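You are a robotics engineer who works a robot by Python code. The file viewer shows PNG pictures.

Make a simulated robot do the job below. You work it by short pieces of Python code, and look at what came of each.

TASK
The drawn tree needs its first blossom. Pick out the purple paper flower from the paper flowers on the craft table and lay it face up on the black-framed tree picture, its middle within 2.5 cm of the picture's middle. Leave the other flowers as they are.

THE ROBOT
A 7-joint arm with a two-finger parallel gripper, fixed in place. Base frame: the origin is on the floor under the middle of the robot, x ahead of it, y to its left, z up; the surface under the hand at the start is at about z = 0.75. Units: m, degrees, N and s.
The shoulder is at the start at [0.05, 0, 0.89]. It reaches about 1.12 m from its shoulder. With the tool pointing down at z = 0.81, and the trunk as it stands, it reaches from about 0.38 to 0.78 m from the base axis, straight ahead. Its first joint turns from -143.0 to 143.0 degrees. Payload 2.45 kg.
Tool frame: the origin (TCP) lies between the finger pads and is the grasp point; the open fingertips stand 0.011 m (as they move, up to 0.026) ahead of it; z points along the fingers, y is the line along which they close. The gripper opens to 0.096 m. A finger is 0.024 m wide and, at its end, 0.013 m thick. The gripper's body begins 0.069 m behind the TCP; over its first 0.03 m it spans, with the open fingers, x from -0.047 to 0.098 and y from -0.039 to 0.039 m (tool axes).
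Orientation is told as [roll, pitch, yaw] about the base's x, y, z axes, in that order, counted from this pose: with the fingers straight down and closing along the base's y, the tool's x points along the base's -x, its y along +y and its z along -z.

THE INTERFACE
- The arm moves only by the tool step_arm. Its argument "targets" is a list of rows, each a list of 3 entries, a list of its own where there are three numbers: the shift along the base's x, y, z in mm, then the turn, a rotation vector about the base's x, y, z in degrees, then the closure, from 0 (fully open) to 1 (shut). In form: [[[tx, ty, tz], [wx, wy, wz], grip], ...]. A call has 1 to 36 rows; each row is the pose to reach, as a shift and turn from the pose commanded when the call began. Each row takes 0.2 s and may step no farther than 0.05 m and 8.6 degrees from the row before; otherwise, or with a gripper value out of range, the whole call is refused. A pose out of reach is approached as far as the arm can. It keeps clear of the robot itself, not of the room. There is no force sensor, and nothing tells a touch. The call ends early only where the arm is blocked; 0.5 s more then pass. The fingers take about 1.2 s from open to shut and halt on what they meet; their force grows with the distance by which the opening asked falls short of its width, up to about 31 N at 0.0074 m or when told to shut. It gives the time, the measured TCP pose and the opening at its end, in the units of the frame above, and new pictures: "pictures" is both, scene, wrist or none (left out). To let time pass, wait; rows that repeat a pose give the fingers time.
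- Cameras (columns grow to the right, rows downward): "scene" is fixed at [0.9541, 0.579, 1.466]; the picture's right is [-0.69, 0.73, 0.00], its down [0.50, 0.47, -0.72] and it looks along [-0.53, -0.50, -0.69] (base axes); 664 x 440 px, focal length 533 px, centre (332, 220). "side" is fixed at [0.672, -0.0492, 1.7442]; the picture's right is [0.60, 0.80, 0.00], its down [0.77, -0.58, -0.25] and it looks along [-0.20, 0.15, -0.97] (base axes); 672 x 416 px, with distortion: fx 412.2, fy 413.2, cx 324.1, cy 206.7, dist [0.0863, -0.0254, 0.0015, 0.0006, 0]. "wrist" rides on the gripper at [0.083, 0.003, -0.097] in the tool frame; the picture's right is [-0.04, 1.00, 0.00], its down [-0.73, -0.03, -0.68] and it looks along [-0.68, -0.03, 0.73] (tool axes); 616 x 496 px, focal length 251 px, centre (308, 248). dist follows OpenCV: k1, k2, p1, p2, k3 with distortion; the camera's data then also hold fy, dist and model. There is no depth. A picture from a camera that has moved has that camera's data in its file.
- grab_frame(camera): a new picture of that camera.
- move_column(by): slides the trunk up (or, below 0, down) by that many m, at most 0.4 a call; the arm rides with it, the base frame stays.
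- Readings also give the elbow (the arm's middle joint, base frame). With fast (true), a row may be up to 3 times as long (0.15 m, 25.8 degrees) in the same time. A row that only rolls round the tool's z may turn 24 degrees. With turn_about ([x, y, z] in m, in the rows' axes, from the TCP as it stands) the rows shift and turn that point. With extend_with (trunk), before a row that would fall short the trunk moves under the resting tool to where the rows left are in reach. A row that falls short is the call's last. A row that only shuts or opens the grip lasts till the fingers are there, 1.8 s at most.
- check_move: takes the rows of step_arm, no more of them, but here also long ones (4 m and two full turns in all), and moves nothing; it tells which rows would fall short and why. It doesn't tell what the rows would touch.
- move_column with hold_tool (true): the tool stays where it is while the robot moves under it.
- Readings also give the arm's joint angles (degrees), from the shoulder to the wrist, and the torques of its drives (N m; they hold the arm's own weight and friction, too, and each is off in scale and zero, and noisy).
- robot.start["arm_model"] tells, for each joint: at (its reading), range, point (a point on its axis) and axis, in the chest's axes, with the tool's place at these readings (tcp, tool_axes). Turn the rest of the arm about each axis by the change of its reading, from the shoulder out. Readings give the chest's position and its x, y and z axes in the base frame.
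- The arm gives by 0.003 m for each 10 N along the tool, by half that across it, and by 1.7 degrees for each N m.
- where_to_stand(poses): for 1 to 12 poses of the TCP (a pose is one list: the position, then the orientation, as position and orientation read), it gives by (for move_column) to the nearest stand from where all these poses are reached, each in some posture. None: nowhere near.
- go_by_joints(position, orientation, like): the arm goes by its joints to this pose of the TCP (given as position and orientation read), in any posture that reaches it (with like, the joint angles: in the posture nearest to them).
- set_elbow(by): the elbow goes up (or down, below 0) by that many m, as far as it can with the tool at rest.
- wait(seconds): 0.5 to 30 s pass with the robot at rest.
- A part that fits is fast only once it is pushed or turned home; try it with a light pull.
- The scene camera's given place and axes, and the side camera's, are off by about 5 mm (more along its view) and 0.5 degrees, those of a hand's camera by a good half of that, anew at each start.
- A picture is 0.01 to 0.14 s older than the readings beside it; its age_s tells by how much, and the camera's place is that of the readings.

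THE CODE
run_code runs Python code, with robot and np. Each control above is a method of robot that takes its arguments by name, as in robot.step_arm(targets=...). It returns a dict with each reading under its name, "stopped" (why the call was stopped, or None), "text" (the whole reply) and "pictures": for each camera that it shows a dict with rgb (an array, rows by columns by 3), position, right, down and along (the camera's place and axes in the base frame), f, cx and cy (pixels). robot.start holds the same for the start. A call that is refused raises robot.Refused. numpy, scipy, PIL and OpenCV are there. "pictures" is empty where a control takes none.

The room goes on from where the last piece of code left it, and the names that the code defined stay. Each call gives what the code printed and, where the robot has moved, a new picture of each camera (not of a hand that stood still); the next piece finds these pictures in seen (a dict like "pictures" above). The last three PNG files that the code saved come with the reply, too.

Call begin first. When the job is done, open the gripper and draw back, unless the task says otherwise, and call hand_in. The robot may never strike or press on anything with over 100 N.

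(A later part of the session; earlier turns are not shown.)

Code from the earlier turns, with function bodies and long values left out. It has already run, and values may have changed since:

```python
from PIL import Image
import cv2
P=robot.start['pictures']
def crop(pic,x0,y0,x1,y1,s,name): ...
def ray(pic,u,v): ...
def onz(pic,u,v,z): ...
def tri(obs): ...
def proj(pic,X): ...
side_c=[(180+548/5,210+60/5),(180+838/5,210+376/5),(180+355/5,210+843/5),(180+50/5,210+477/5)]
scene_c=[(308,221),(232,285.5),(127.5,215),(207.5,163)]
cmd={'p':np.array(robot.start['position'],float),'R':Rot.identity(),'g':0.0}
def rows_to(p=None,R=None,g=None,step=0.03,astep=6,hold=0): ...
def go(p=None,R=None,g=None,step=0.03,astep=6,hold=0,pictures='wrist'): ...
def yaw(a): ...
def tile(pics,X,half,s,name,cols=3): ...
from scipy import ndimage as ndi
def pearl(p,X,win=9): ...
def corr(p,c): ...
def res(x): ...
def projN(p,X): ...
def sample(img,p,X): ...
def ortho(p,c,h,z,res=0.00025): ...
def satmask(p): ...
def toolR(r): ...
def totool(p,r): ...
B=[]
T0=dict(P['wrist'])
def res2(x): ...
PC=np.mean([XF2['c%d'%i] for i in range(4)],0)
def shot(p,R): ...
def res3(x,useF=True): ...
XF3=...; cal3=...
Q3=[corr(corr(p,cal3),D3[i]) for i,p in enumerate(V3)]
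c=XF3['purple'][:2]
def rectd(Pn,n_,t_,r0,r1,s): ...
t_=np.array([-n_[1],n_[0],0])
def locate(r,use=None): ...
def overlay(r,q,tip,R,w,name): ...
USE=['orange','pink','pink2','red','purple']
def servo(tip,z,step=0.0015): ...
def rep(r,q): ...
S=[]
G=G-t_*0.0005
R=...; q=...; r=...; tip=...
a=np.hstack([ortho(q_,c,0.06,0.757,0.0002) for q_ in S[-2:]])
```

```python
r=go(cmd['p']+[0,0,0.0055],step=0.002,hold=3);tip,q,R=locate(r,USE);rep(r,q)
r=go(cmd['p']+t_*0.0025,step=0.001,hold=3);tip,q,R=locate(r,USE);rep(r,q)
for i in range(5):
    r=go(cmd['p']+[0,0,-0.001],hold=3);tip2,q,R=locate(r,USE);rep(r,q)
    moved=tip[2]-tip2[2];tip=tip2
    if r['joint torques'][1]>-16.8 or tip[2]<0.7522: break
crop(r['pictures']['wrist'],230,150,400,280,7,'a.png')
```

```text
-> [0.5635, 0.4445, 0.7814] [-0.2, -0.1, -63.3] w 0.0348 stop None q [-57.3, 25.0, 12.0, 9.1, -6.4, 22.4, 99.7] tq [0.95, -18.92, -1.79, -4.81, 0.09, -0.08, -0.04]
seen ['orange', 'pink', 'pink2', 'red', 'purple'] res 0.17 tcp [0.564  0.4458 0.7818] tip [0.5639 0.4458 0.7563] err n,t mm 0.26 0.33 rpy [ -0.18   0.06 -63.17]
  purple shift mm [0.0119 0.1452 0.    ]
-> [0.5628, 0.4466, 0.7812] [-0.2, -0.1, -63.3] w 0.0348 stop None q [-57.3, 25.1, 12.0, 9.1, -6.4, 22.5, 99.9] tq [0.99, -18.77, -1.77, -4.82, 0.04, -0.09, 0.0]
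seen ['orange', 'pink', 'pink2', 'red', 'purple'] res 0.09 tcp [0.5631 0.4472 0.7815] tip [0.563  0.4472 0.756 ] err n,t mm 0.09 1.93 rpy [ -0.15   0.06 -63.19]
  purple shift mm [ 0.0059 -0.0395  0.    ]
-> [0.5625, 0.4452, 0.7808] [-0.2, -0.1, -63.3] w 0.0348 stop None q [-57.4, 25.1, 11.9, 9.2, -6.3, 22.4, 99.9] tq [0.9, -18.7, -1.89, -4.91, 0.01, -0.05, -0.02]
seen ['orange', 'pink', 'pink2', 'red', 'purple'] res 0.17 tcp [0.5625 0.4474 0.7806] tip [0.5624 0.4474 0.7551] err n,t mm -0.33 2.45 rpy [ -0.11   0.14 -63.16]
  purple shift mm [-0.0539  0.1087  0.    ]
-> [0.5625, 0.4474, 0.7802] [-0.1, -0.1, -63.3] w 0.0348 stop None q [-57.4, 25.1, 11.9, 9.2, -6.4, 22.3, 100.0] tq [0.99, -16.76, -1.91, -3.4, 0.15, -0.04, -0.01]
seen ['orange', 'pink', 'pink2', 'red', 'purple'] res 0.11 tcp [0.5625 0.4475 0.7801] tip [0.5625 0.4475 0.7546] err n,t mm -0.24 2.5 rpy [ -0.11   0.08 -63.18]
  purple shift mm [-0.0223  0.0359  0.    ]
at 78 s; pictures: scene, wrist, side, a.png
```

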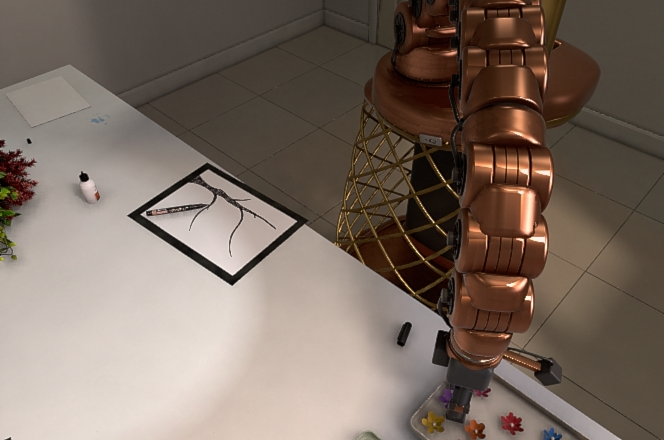

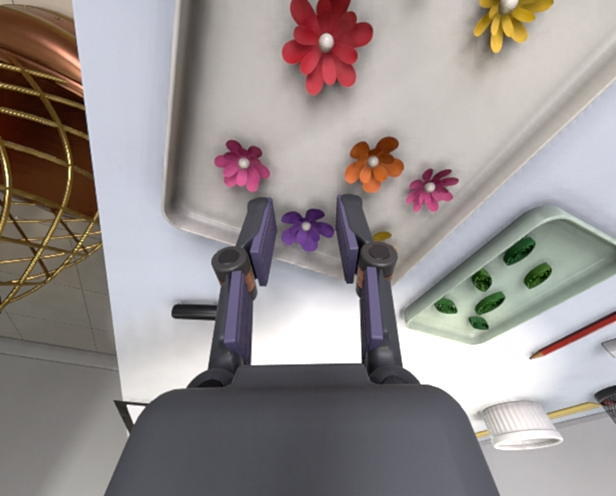

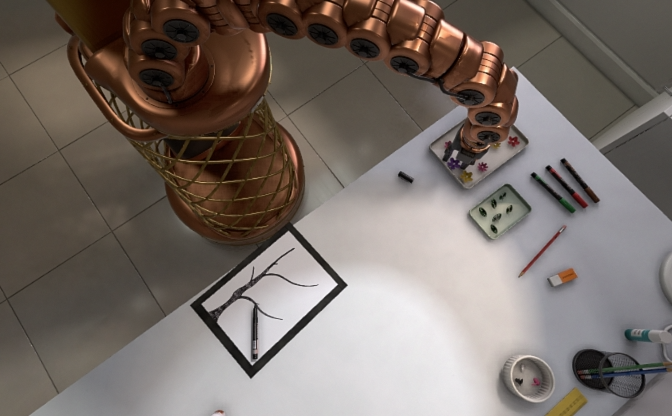

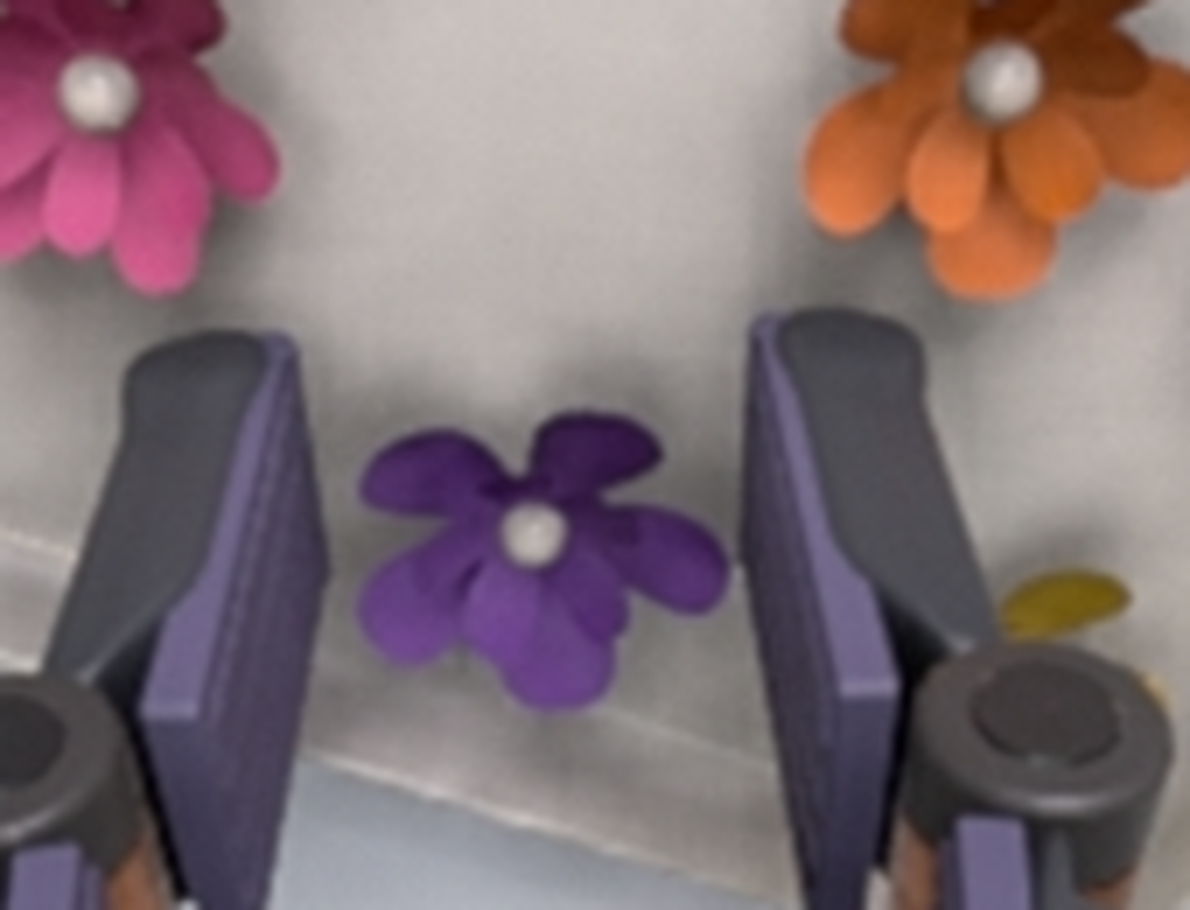

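```python
r=go(cmd['p']+[0,0,0.0014],hold=2);tip,q,R=locate(r,USE)
r=go(cmd['p']-t_*0.0028,step=0.001,hold=3);tip,q,R=locate(r,USE);rep(r,q)
r=go(g=0.695,hold=3);tip,q,R=locate(r,['orange','pink','pink2','red']);rep(r,q)
crop(r['pictures']['wrist'],230,150,400,280,7,'a.png')
```

```text
-> [0.5628, 0.4469, 0.7807] [-0.2, -0.1, -63.3] w 0.0348 stop None q [-57.4, 25.1, 11.9, 9.1, -6.3, 22.4, 99.9] tq [1.03, -18.76, -1.84, -4.8, 0.14, -0.14, -0.06]
seen ['orange', 'pink', 'pink2', 'red', 'purple'] res 0.13 tcp [0.5625 0.4477 0.7806] tip [0.5624 0.4477 0.7551] err n,t mm -0.2 2.72 rpy [ -0.11   0.07 -63.17]
-> [0.5646, 0.4432, 0.7811] [-0.2, -0.1, -63.3] w 0.0348 stop None q [-57.2, 25.0, 12.0, 9.2, -6.5, 22.3, 99.7] tq [0.77, -19.14, -2.22, -4.15, 0.16, -0.21, -0.05]
seen ['orange', 'pink', 'pink2', 'red', 'purple'] res 0.15 tcp [0.5638 0.4446 0.7811] tip [0.5637 0.4446 0.7556] err n,t mm -0.43 -0.66 rpy [ -0.19   0.06 -63.21]
  purple shift mm [-0.0984 -0.0065  0.    ]
-> [0.5646, 0.4435, 0.7807] [-0.2, -0.1, -63.3] w 0.0319 stop None q [-57.2, 25.1, 12.0, 9.2, -6.4, 22.4, 99.7] tq [0.98, -18.49, -1.75, -4.95, 0.05, -0.07, -0.01]
seen ['orange', 'pink', 'pink2', 'red'] res 0.12 tcp [0.5639 0.445  0.7805] tip [0.5638 0.445  0.755 ] err n,t mm -0.16 -0.37 rpy [ -0.2    0.05 -63.21]
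  purple shift mm [0.1279 0.2987 0.    ]
at 81 s; pictures: scene, wrist, side, a.png
```

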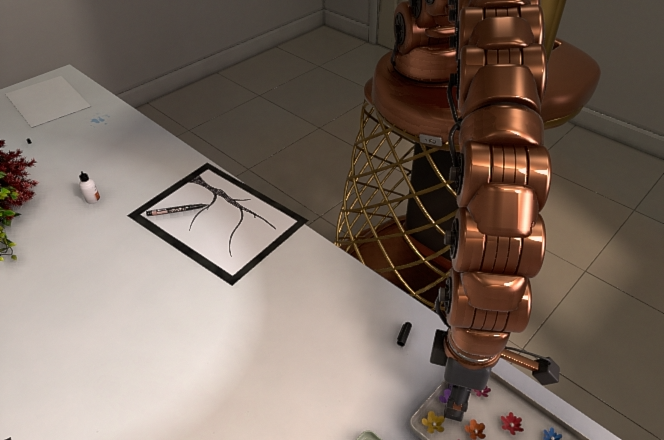

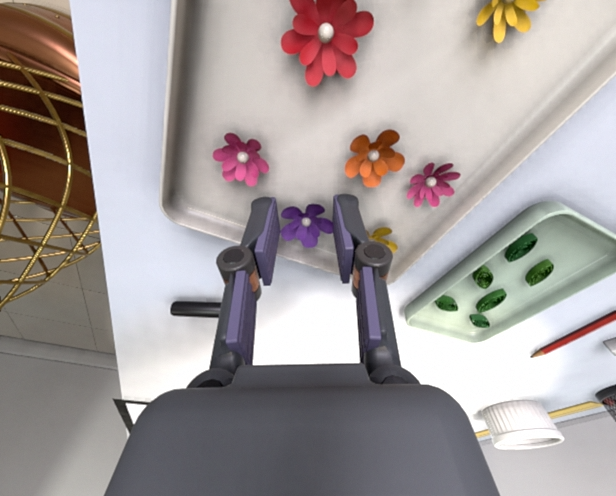

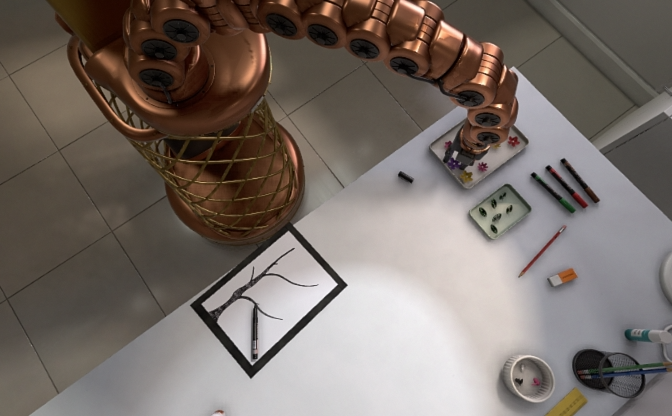

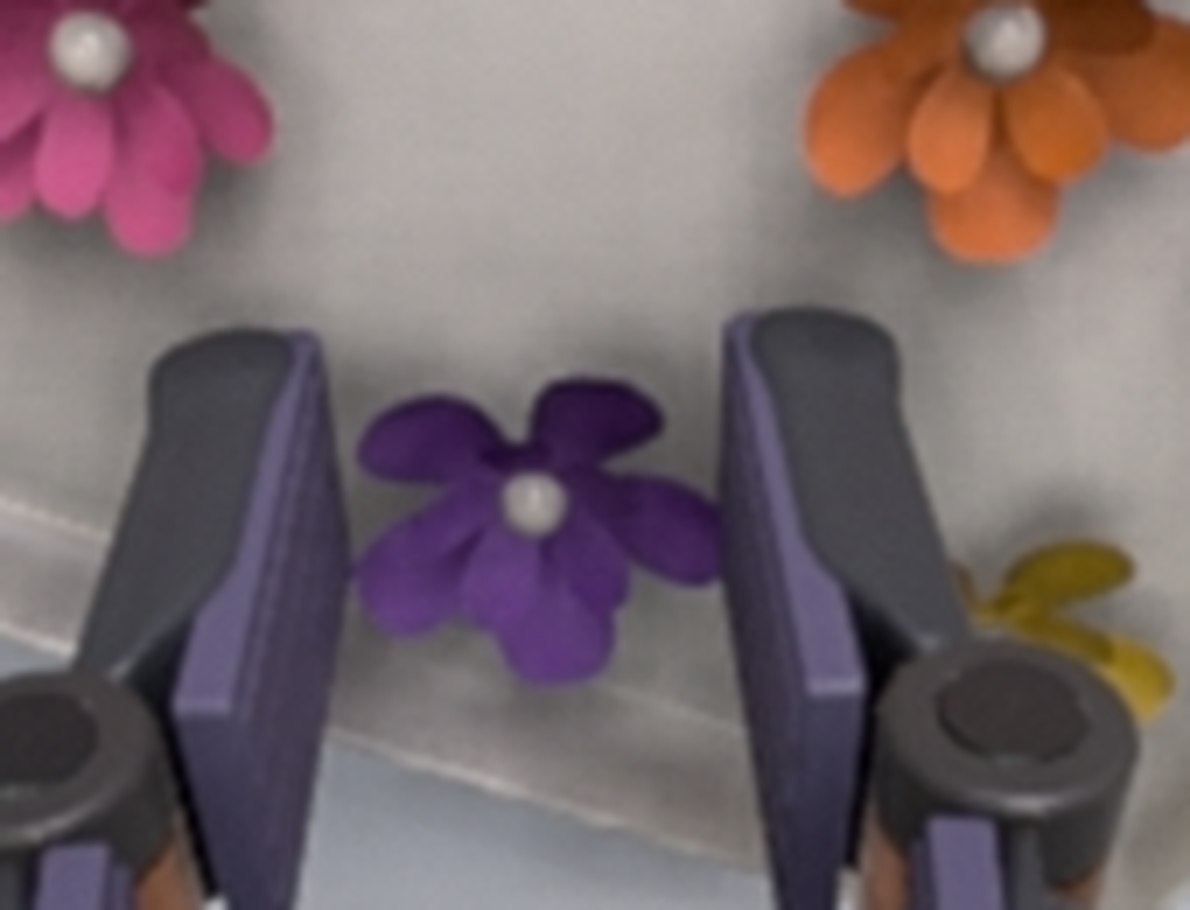

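```python
print(pearl(q,XF3['purple'],12))
Ftool=R.T@(XF3['purple']-tip)+[0,0,0.0255];print('pearl in tool',Ftool)
TF=corr(T0,cal3)
def held(r):
    T=dict(TF);T['rgb']=r['pictures']['wrist']['rgb'];print('  held pearl px',pearl(T,Ftool,12),'expected',proj(TF,Ftool))
r=go(cmd['p']+[0,0,0.006],step=0.001,hold=2);tip,q,R=locate(r,['orange','pink','pink2','red']);held(r)
crop(r['pictures']['wrist'],230,150,400,280,7,'a.png')
```

```text
[306.1479 222.0634]
pearl in tool [-0.0054 -0.0001  0.0256]
-> [0.5646, 0.4451, 0.7876] [-0.2, -0.1, -63.3] w 0.0319 stop None q [-57.1, 24.9, 11.9, 9.1, -6.6, 22.6, 99.8] tq [0.87, -18.94, -2.01, -4.94, 0.02, -0.19, -0.02]
seen ['orange', 'pink', 'pink2', 'red'] res 0.17 tcp [0.5647 0.4454 0.787 ] tip [0.5646 0.4454 0.7615] err n,t mm 0.67 -0.37 rpy [ -0.1    0.14 -63.17]
  held pearl px [306.1944 222.1111] expected [305.7479 222.3417]
at 83 s; pictures: scene, wrist, side, a.png
```

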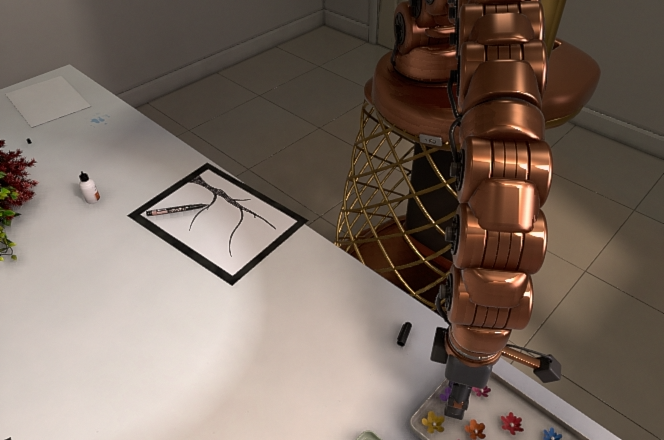

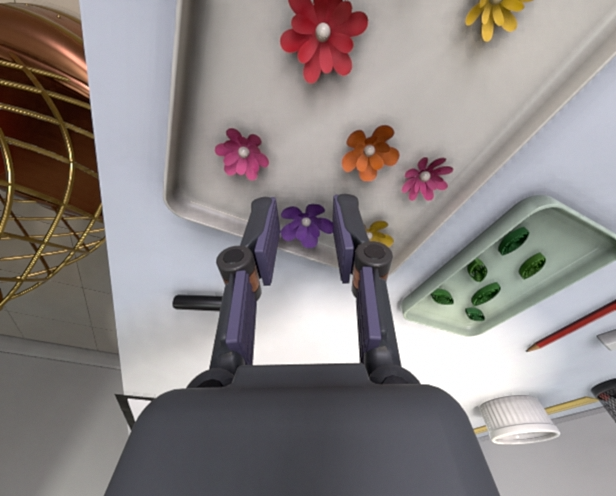

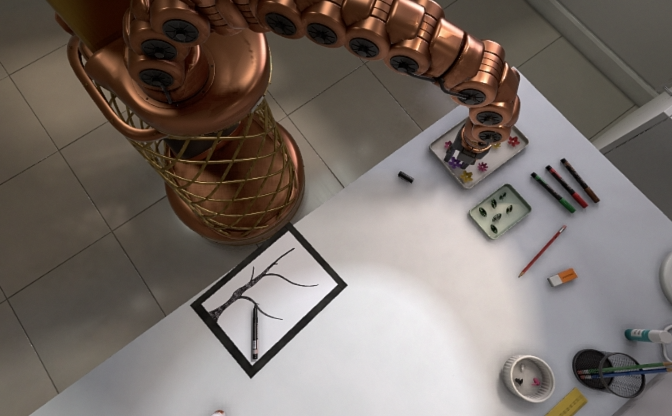

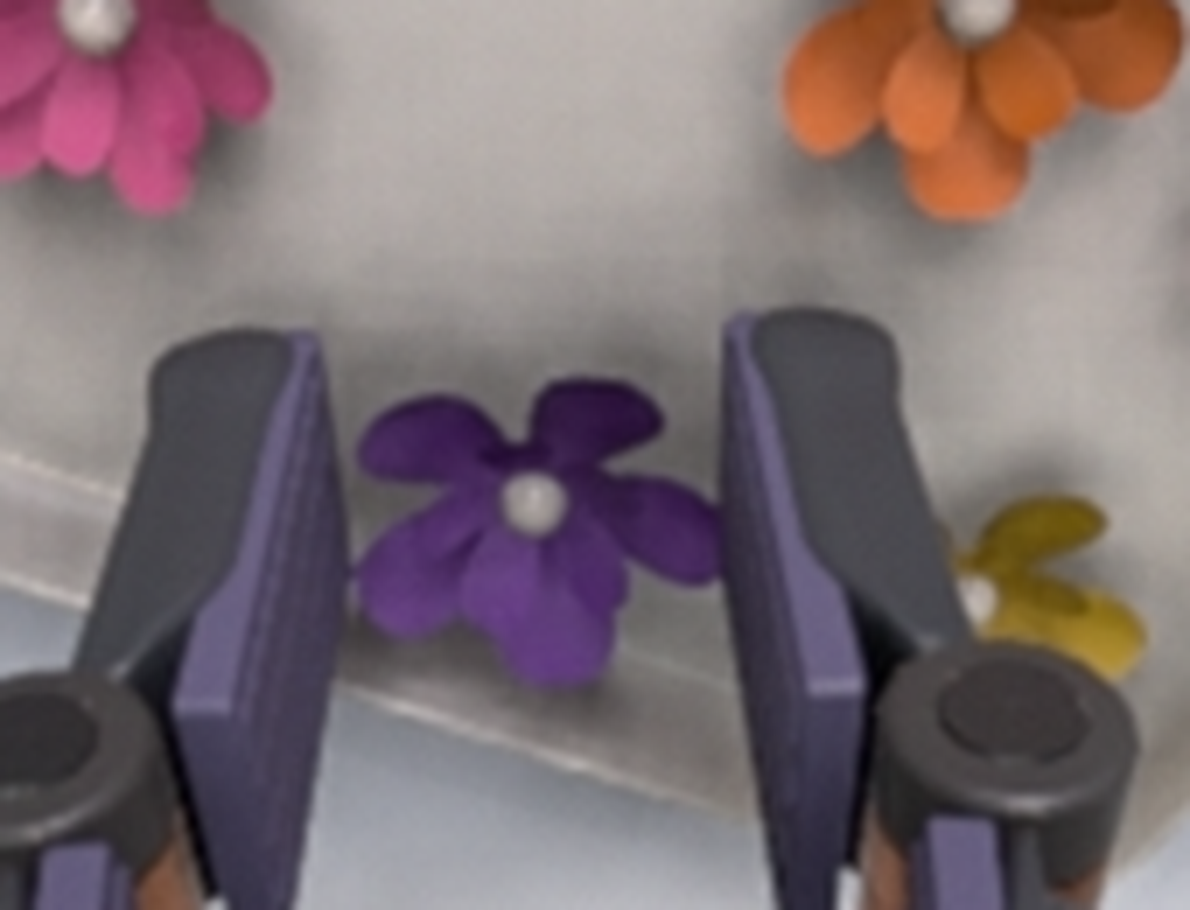

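```python
off=cmd['p']-np.array(r['position']);print('off',off)
r=go(cmd['p']+[0,0,0.04],step=0.005,hold=2);tip,q,R=locate(r,['orange','pink','pink2','red','yellow']);held(r)
Image.fromarray(np.hstack([ortho(q,c+[0,0.04],0.09,0.756,0.0003),ortho(Q3[18],c+[0,0.04],0.09,0.756,0.0003)])).save('b.png')
YP=yaw(-80);Rp=YP.as_matrix()@np.diag([-1,1,-1.])
tgt=PC-Rp@Ftool;tgt[2]=0.827;print(tgt)
rows,_,_,_=rows_to(tgt+off,YP,step=0.018);print(len(rows),robot.check_move(targets=rows)['text'])
```

```text
off [ 0.0037  0.0006 -0.0006]
-> [0.5626, 0.4449, 0.8254] [-0.2, -0.1, -63.3] w 0.0319 stop None q [-56.7, 23.5, 11.5, 9.3, -7.9, 23.7, 100.6] tq [0.97, -18.7, -2.34, -4.71, 0.1, -0.17, -0.05]
seen ['orange', 'pink', 'pink2', 'red', 'yellow'] res 0.42 tcp [0.5634 0.4452 0.8263] tip [0.5632 0.4452 0.8008] err n,t mm -0.59 0.08 rpy [ -0.27   0.09 -63.15]
  held pearl px [306.0833 222.0417] expected [305.7479 222.3417]
[ 0.5537 -0.1125  0.827 ]
31 every row is in reach
at 85 s; pictures: scene, wrist, side, b.png
```

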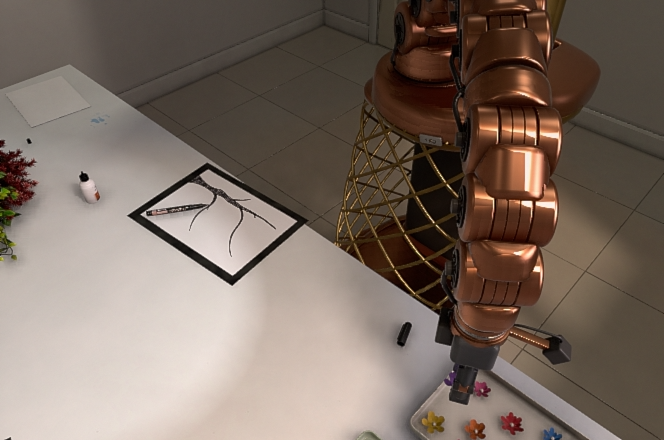

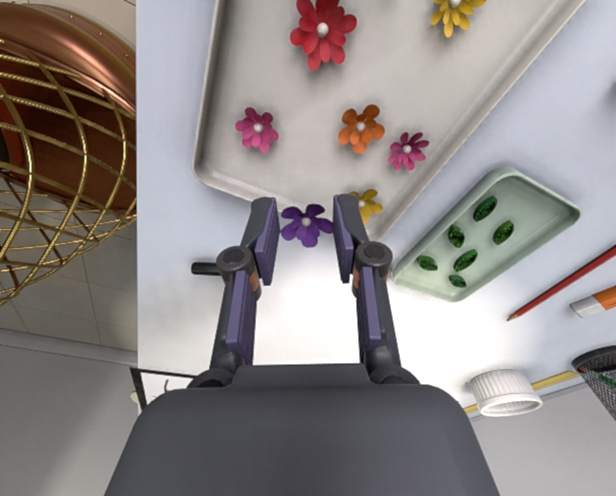

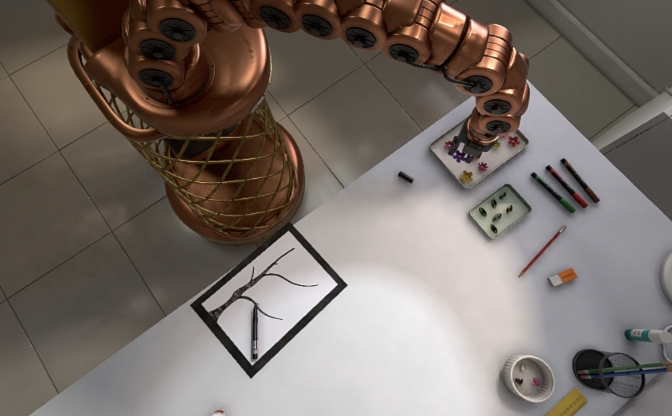

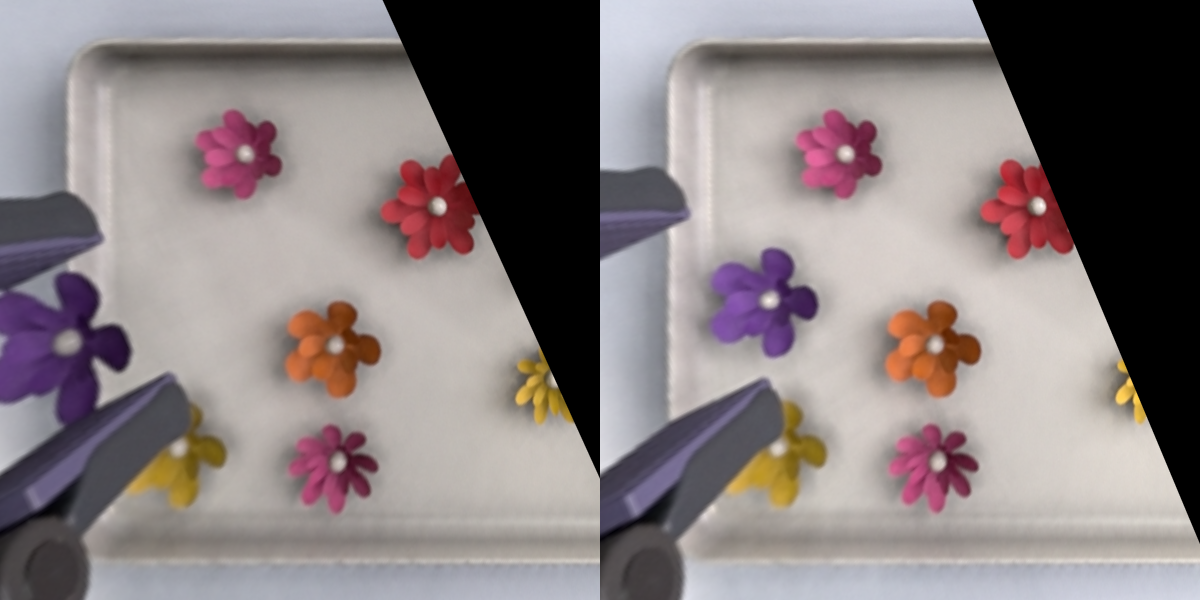

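```python
mid=(cmd['p']+tgt+off)/2
r=go(mid,yaw(-72),step=0.014,hold=1);held(r)
r=go(tgt+off,YP,step=0.014,hold=3);held(r);print(r['text'])
```

```text
-> [0.5582, 0.1639, 0.8272] [-0.1, 0.1, -72.0] w 0.0319 stop None q [-29.6, 15.1, 13.6, 22.9, -27.9, 14.5, 102.5] tq [0.35, -14.99, -4.28, -2.89, 0.07, -0.2, 0.05]
  held pearl px [306.1386 222.0542] expected [305.7479 222.3417]
-> [0.5541, -0.1143, 0.8267] [-0.1, 0.0, -79.9] w 0.0319 stop None q [-2.4, 14.0, 18.9, 23.8, -40.8, 14.8, 86.8] tq [1.05, -14.56, -5.25, -2.26, 0.04, 0.05, 0.07]
  held pearl px [306.1098 222.    ] expected [305.7479 222.3417]
t: 94.4
position: [0.5541, -0.1143, 0.8267]
orientation: [-0.1, 0.0, -79.9]
grip_width: 0.0319
joint angles: [-2.4, 14.0, 18.9, 23.8, -40.8, 14.8, 86.8]
joint torques: [1.05, -14.56, -5.25, -2.26, 0.04, 0.05, 0.07]
elbow: [0.4106, -0.1278, 1.2638]
joints allow a turn about the tool's z of: [120.0, -260.0]
trunk travel left (down, up): [-0.583, 0.057]
chest position: [0.0009, 0.0012, 1.0078]
chest axes: [[1.0, 0.0, 0.0], [0.0, 1.0, 0.0], [0.0, 0.0, 1.0]]
at 94 s; pictures: scene, wrist, side
```

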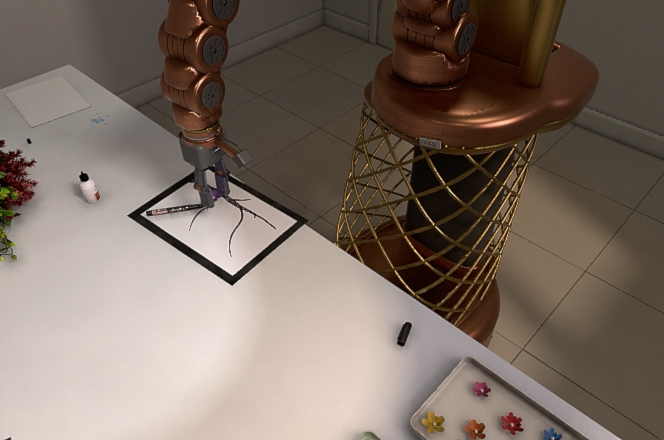

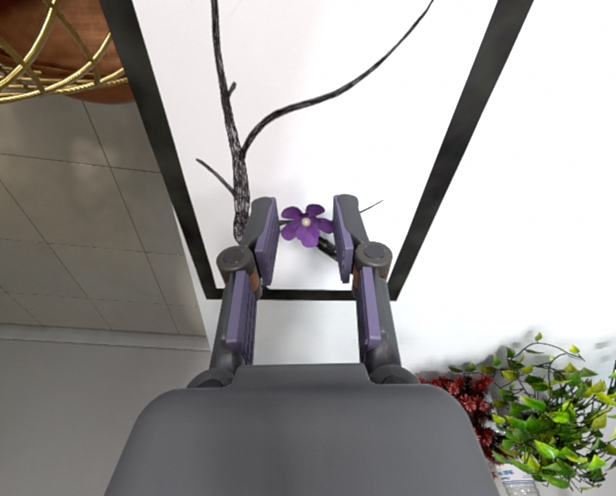

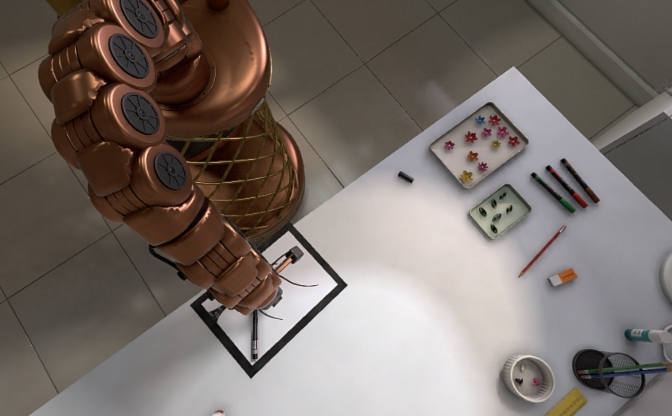

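```python
r=go(cmd['p']+[0,0.001,0.784-0.8267],step=0.005,hold=3);held(r)
q=corr(r['pictures']['wrist'],cal3)
print('flower at',np.array(r['position'])+toolR(r)@Ftool,'target',PC)
ims=[]
for p_ in (corr(B[1],cal3),q):
    a=ortho(p_,PC,0.18,0.750,0.0005);cv2.circle(a,(360,360),50,(255,0,0),1);cv2.drawMarker(a,(360,360),(255,0,0),0,10);ims.append(a)
Image.fromarray(np.hstack(ims)).save('a.png')
```

```text
-> [0.5534, -0.1141, 0.783] [-0.1, 0.0, -79.9] w 0.0319 stop None q [-1.8, 15.8, 18.2, 23.9, -40.6, 12.7, 87.3] tq [1.05, -15.48, -4.45, -2.41, 0.0, -0.12, -0.02]
  held pearl px [306.1386 222.0542] expected [305.7479 222.3417]
flower at [ 0.5542 -0.1195  0.7574] target [ 0.5546 -0.1179  0.7528]
at 97 s; pictures: scene, wrist, side, a.png
```

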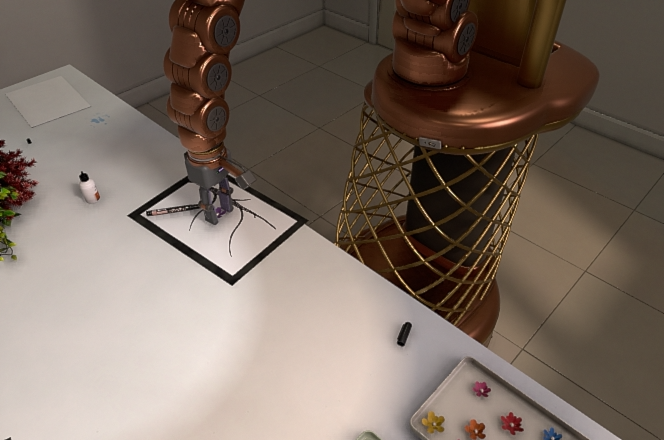

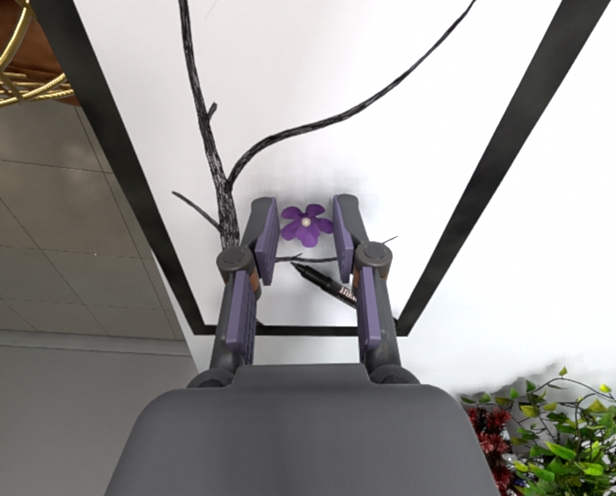

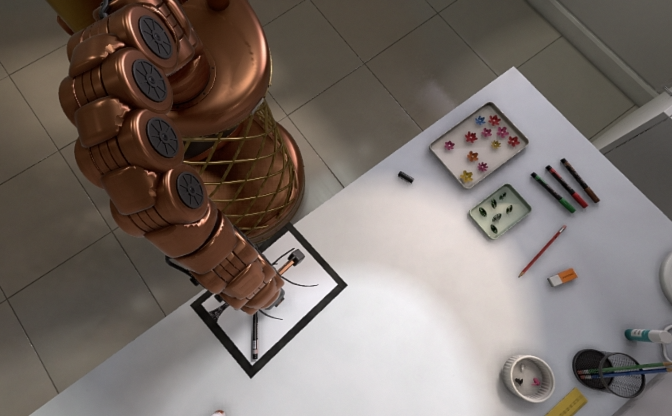

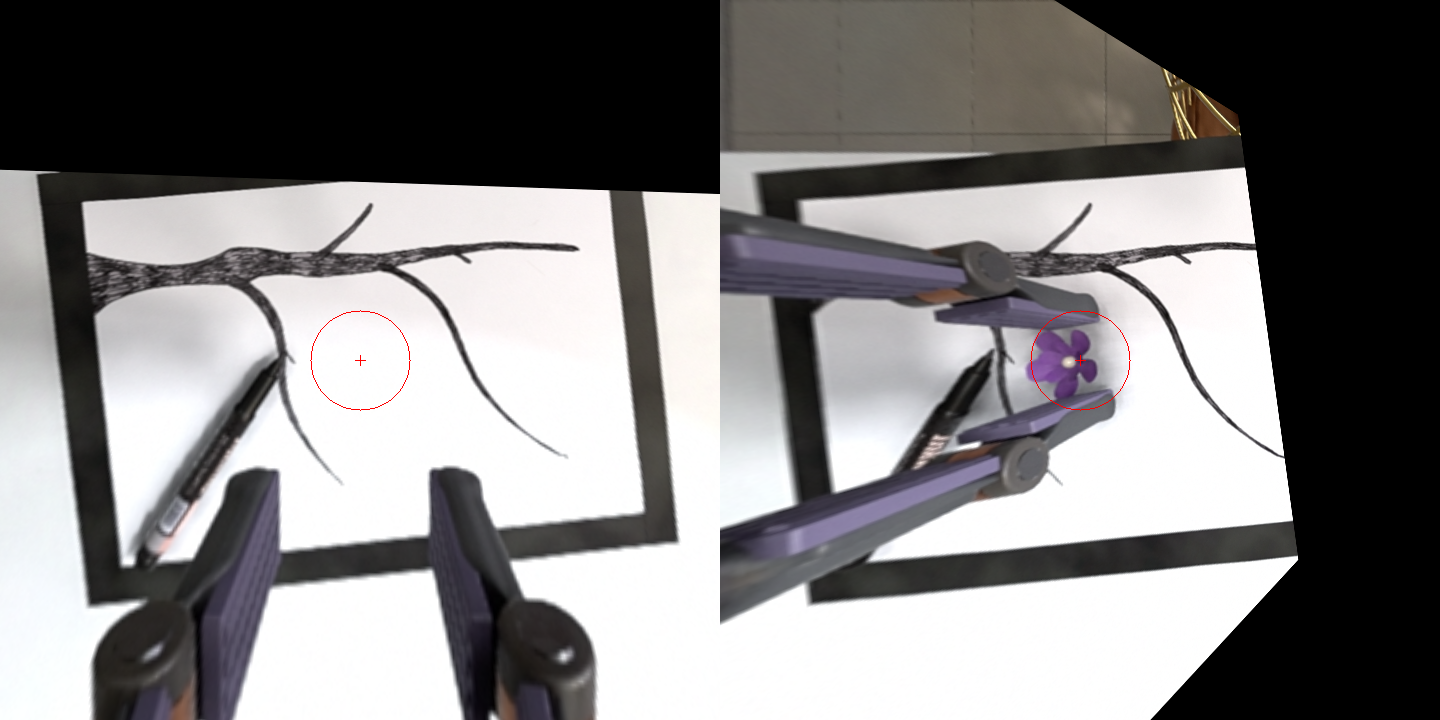

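```python
t0=np.array(r['joint torques'])
for i in range(9):
    r=go(cmd['p']+[0,0,-0.001],hold=2);held(r)
    d=np.array(r['joint torques'])-t0
    if d[1]>1.0 and d[1]+d[3]>1.8: print('touch',i);break
crop(r['pictures']['wrist'],230,150,400,280,7,'a.png')
```

```text
-> [0.5533, -0.1138, 0.7835] [-0.1, 0.0, -79.9] w 0.0319 stop None q [-1.8, 15.8, 18.2, 23.9, -40.6, 12.7, 87.3] tq [1.09, -14.79, -4.79, -2.67, 0.01, -0.17, 0.01]
  held pearl px [306.1386 222.0542] expected [305.7479 222.3417]
-> [0.5544, -0.1122, 0.7827] [0.0, 0.0, -79.9] w 0.0319 stop None q [-1.8, 15.8, 18.0, 24.0, -40.6, 12.6, 87.5] tq [1.36, -14.12, -3.92, -2.97, -0.08, 0.01, 0.01]
  held pearl px [306.1386 222.0542] expected [305.7479 222.3417]
-> [0.5523, -0.1117, 0.7802] [-0.1, 0.0, -79.9] w 0.0319 stop None q [-1.8, 15.9, 18.1, 24.0, -40.5, 12.6, 87.4] tq [1.33, -14.82, -4.07, -2.4, 0.03, -0.04, 0.03]
  held pearl px [306.1386 222.0542] expected [305.7479 222.3417]
-> [0.5541, -0.1115, 0.7811] [-0.1, 0.0, -79.9] w 0.0319 stop None q [-1.8, 15.9, 18.1, 24.0, -40.5, 12.6, 87.4] tq [1.43, -14.68, -4.1, -2.39, 0.03, 0.07, -0.02]
  held pearl px [306.1071 222.1071] expected [305.7479 222.3417]
-> [0.5539, -0.1119, 0.7796] [-0.1, 0.0, -79.9] w 0.0319 stop None q [-1.8, 16.0, 18.0, 24.0, -40.5, 12.5, 87.4] tq [1.18, -15.35, -4.56, -2.39, 0.0, -0.02, 0.01]
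  held pearl px [306.142  222.1667] expected [305.7479 222.3417]
-> [0.5534, -0.1126, 0.7776] [-0.1, 0.0, -79.9] w 0.0319 stop None q [-1.7, 16.0, 18.0, 24.0, -40.5, 12.5, 87.5] tq [0.45, -14.64, -3.76, -1.68, 0.16, -0.11, -0.06]
  held pearl px [306.0833 222.0833] expected [305.7479 222.3417]
-> [0.5537, -0.112, 0.777] [-0.1, 0.0, -79.9] w 0.0319 stop None q [-1.8, 16.0, 18.0, 24.0, -40.5, 12.4, 87.5] tq [0.82, -12.61, -3.25, -0.87, 0.05, -0.1, -0.03]
  held pearl px [306.1386 222.0542] expected [305.7479 222.3417]
touch 6
at 102 s; pictures: scene, wrist, side, a.png
```

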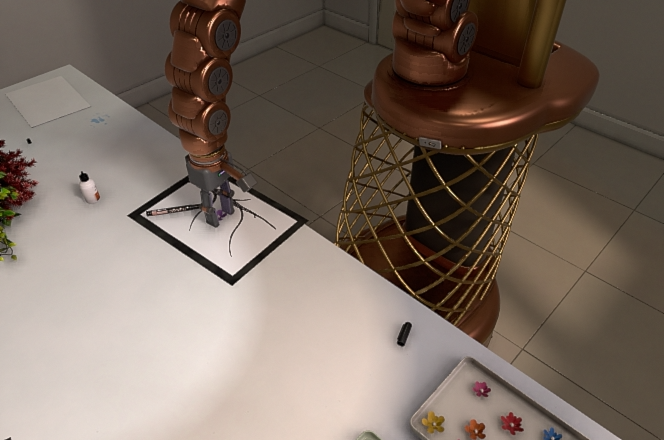

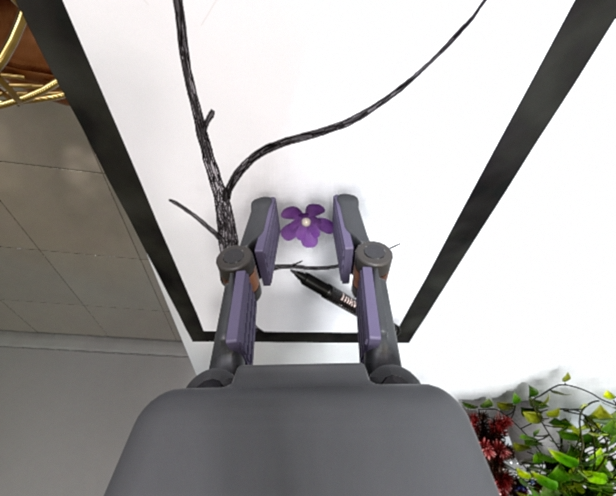

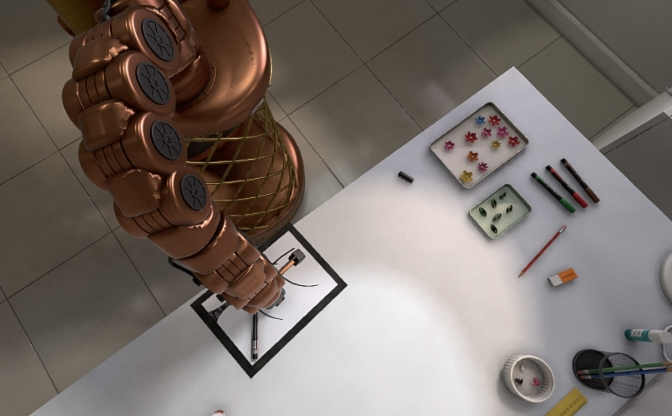

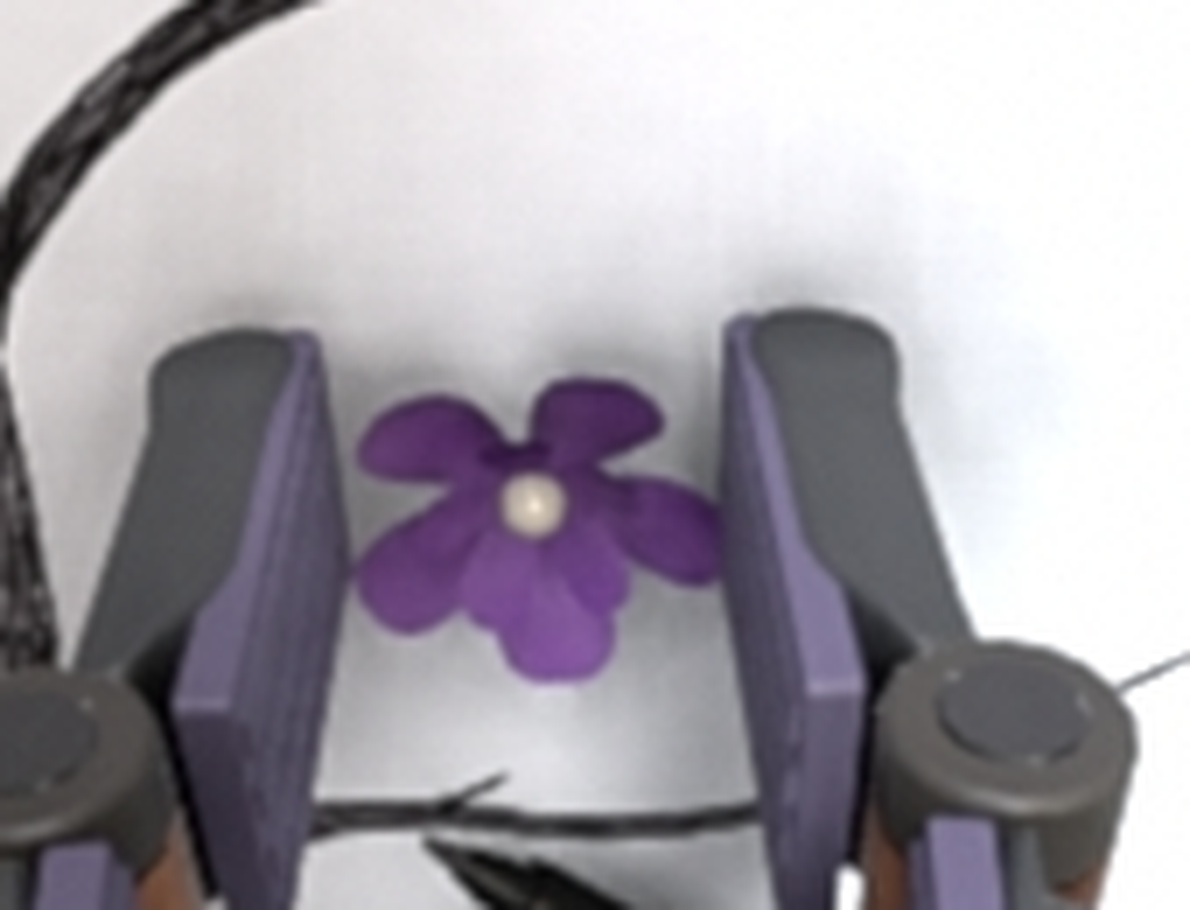

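```python
r=go(cmd['p']+[0,0,0.0012],hold=2)
r=go(g=0.52,hold=3);held(r)
r=go(cmd['p']+[0,0,0.015],step=0.003,hold=1);crop(r['pictures']['wrist'],230,150,400,280,7,'a.png')
r=go(cmd['p']+[0,0,0.06],step=0.012,hold=1)
r=go(g=0.0,hold=2);F1=r['pictures']['wrist']
```

```text
-> [0.5529, -0.1114, 0.7786] [-0.1, 0.0, -79.9] w 0.0319 stop None q [-1.7, 16.0, 18.0, 24.0, -40.4, 12.5, 87.5] tq [0.83, -15.12, -4.02, -2.22, 0.03, -0.06, -0.06]
-> [0.553, -0.1114, 0.7785] [-0.1, 0.0, -79.9] w 0.0461 stop None q [-1.7, 16.0, 18.0, 24.0, -40.4, 12.5, 87.5] tq [1.14, -14.97, -4.45, -2.46, -0.01, -0.08, 0.0]
  held pearl px [306.  221.5] expected [305.7479 222.3417]
-> [0.5544, -0.1122, 0.7935] [-0.1, 0.0, -79.9] w 0.0461 stop None q [-1.7, 15.3, 18.0, 24.0, -40.1, 13.1, 87.2] tq [0.62, -15.3, -4.55, -2.63, 0.15, -0.16, -0.06]
-> [0.554, -0.1123, 0.8507] [0.0, 0.0, -79.9] w 0.0461 stop None q [-3.4, 12.9, 19.5, 23.6, -41.5, 16.0, 87.0] tq [0.31, -14.52, -5.42, -2.67, 0.16, -0.27, -0.05]
-> [0.5533, -0.1126, 0.8503] [0.0, 0.0, -79.9] w 0.0956 stop None q [-3.4, 12.9, 19.5, 23.6, -41.4, 16.0, 87.1] tq [0.89, -14.74, -5.51, -2.86, -0.04, -0.07, -0.04]
at 108 s; pictures: scene, wrist, side, a.png
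```

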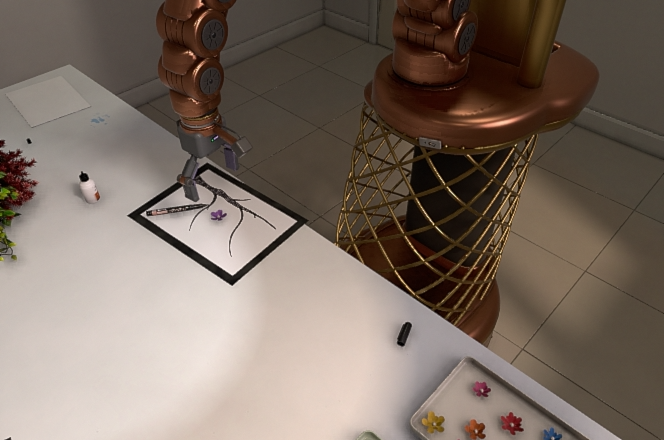

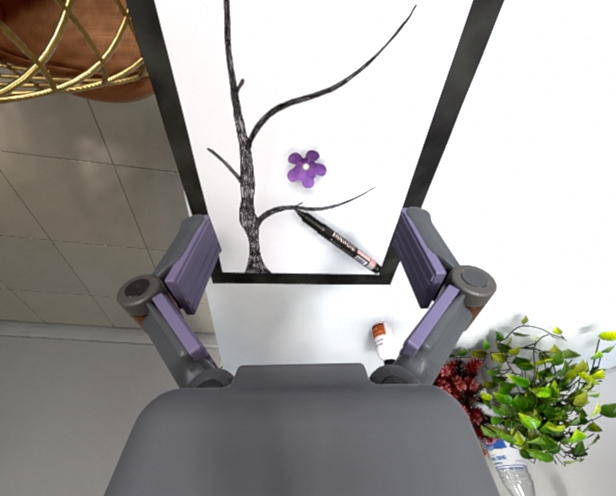

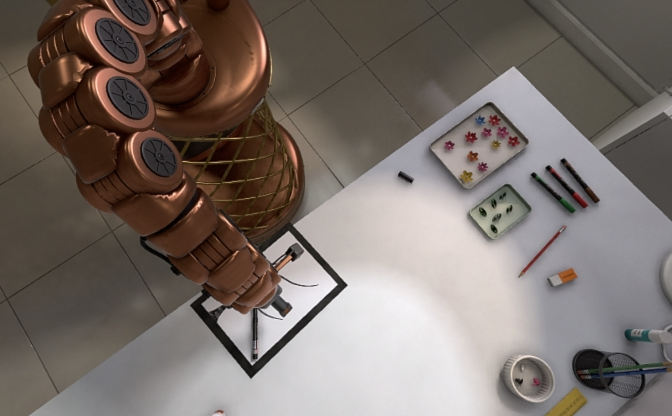

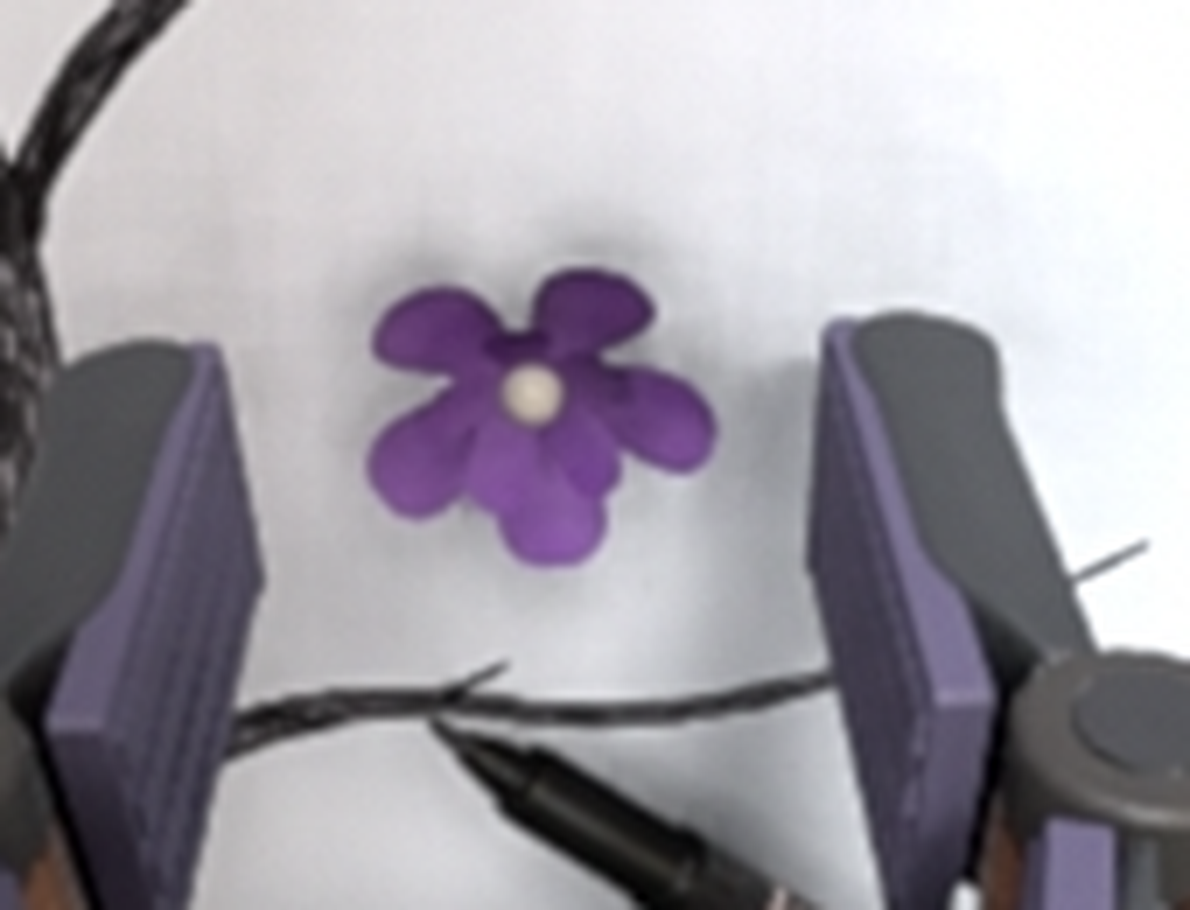

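```python
r=go([0.555,-0.10,0.96],step=0.025,pictures='none')
r=go([0.52,0.16,1.0],yaw(-50),step=0.03,hold=2,pictures='both')
sd=robot.grab_frame(camera='side')['pictures']['side'];sc=r['pictures']['scene']
def purp(p,box):
    x0,y0,x1,y1=box;s=np.asarray(p['rgb']).astype(float)[y0:y1,x0:x1]
    m=ndi.binary_fill_holes((s[...,2]-s[...,1]>22)&(s[...,0]-s[...,1]>8));ys,xs=np.nonzero(m);return x0+xs.mean()+.5,y0+ys.mean()+.5
for p,cs,box in ((sd,side_c,(250,280,290,315)),(sc,scene_c,(205,203,235,228))):
    mid=np.mean([onz(p,*a,0.75) for a in cs],0);fl=onz(p,*purp(p,box),0.755);print('offset mm',(fl-mid)[:2]*1000)
q=corr(F1,cal3);print('wrist',(onz(q,*pearl(q,[PC[0],PC[1],0.753],12),0.753)-PC)[:2]*1000)
def cr(p,b,s): return np.array(Image.fromarray(np.asarray(p['rgb']).astype(np.uint8)).crop(b).resize(((b[2]-b[0])*s,(b[3]-b[1])*s),Image.LANCZOS))
Image.fromarray(np.hstack([cr(p,(420,90,540,200),5) for p in (P['side'],sd)])).save('a.png')
Image.fromarray(np.hstack([cr(p,(180,210,360,390),4) for p in (P['side'],sd)])).save('b.png')
```

```text
-> [0.5514, -0.1022, 0.9607] [0.1, 0.0, -79.9] w 0.0956 stop None q [-6.3, 9.2, 18.8, 22.1, -37.2, 21.2, 85.1] tq [0.67, -13.64, -6.39, -3.35, 0.11, -0.32, -0.03]
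-> [0.5158, 0.1604, 1.0009] [0.1, 0.1, -49.8] w 0.0956 stop None q [-32.6, 7.7, 14.7, 22.8, -29.6, 21.9, 83.2] tq [1.63, -13.65, -5.11, -4.29, -0.1, 0.06, -0.03]
offset mm [-1.525  -0.2029]
offset mm [-2.0544 -3.2855]
wrist [-1.8337  1.4893]
at 112 s; pictures: scene, wrist, side, a.png, b.png
```

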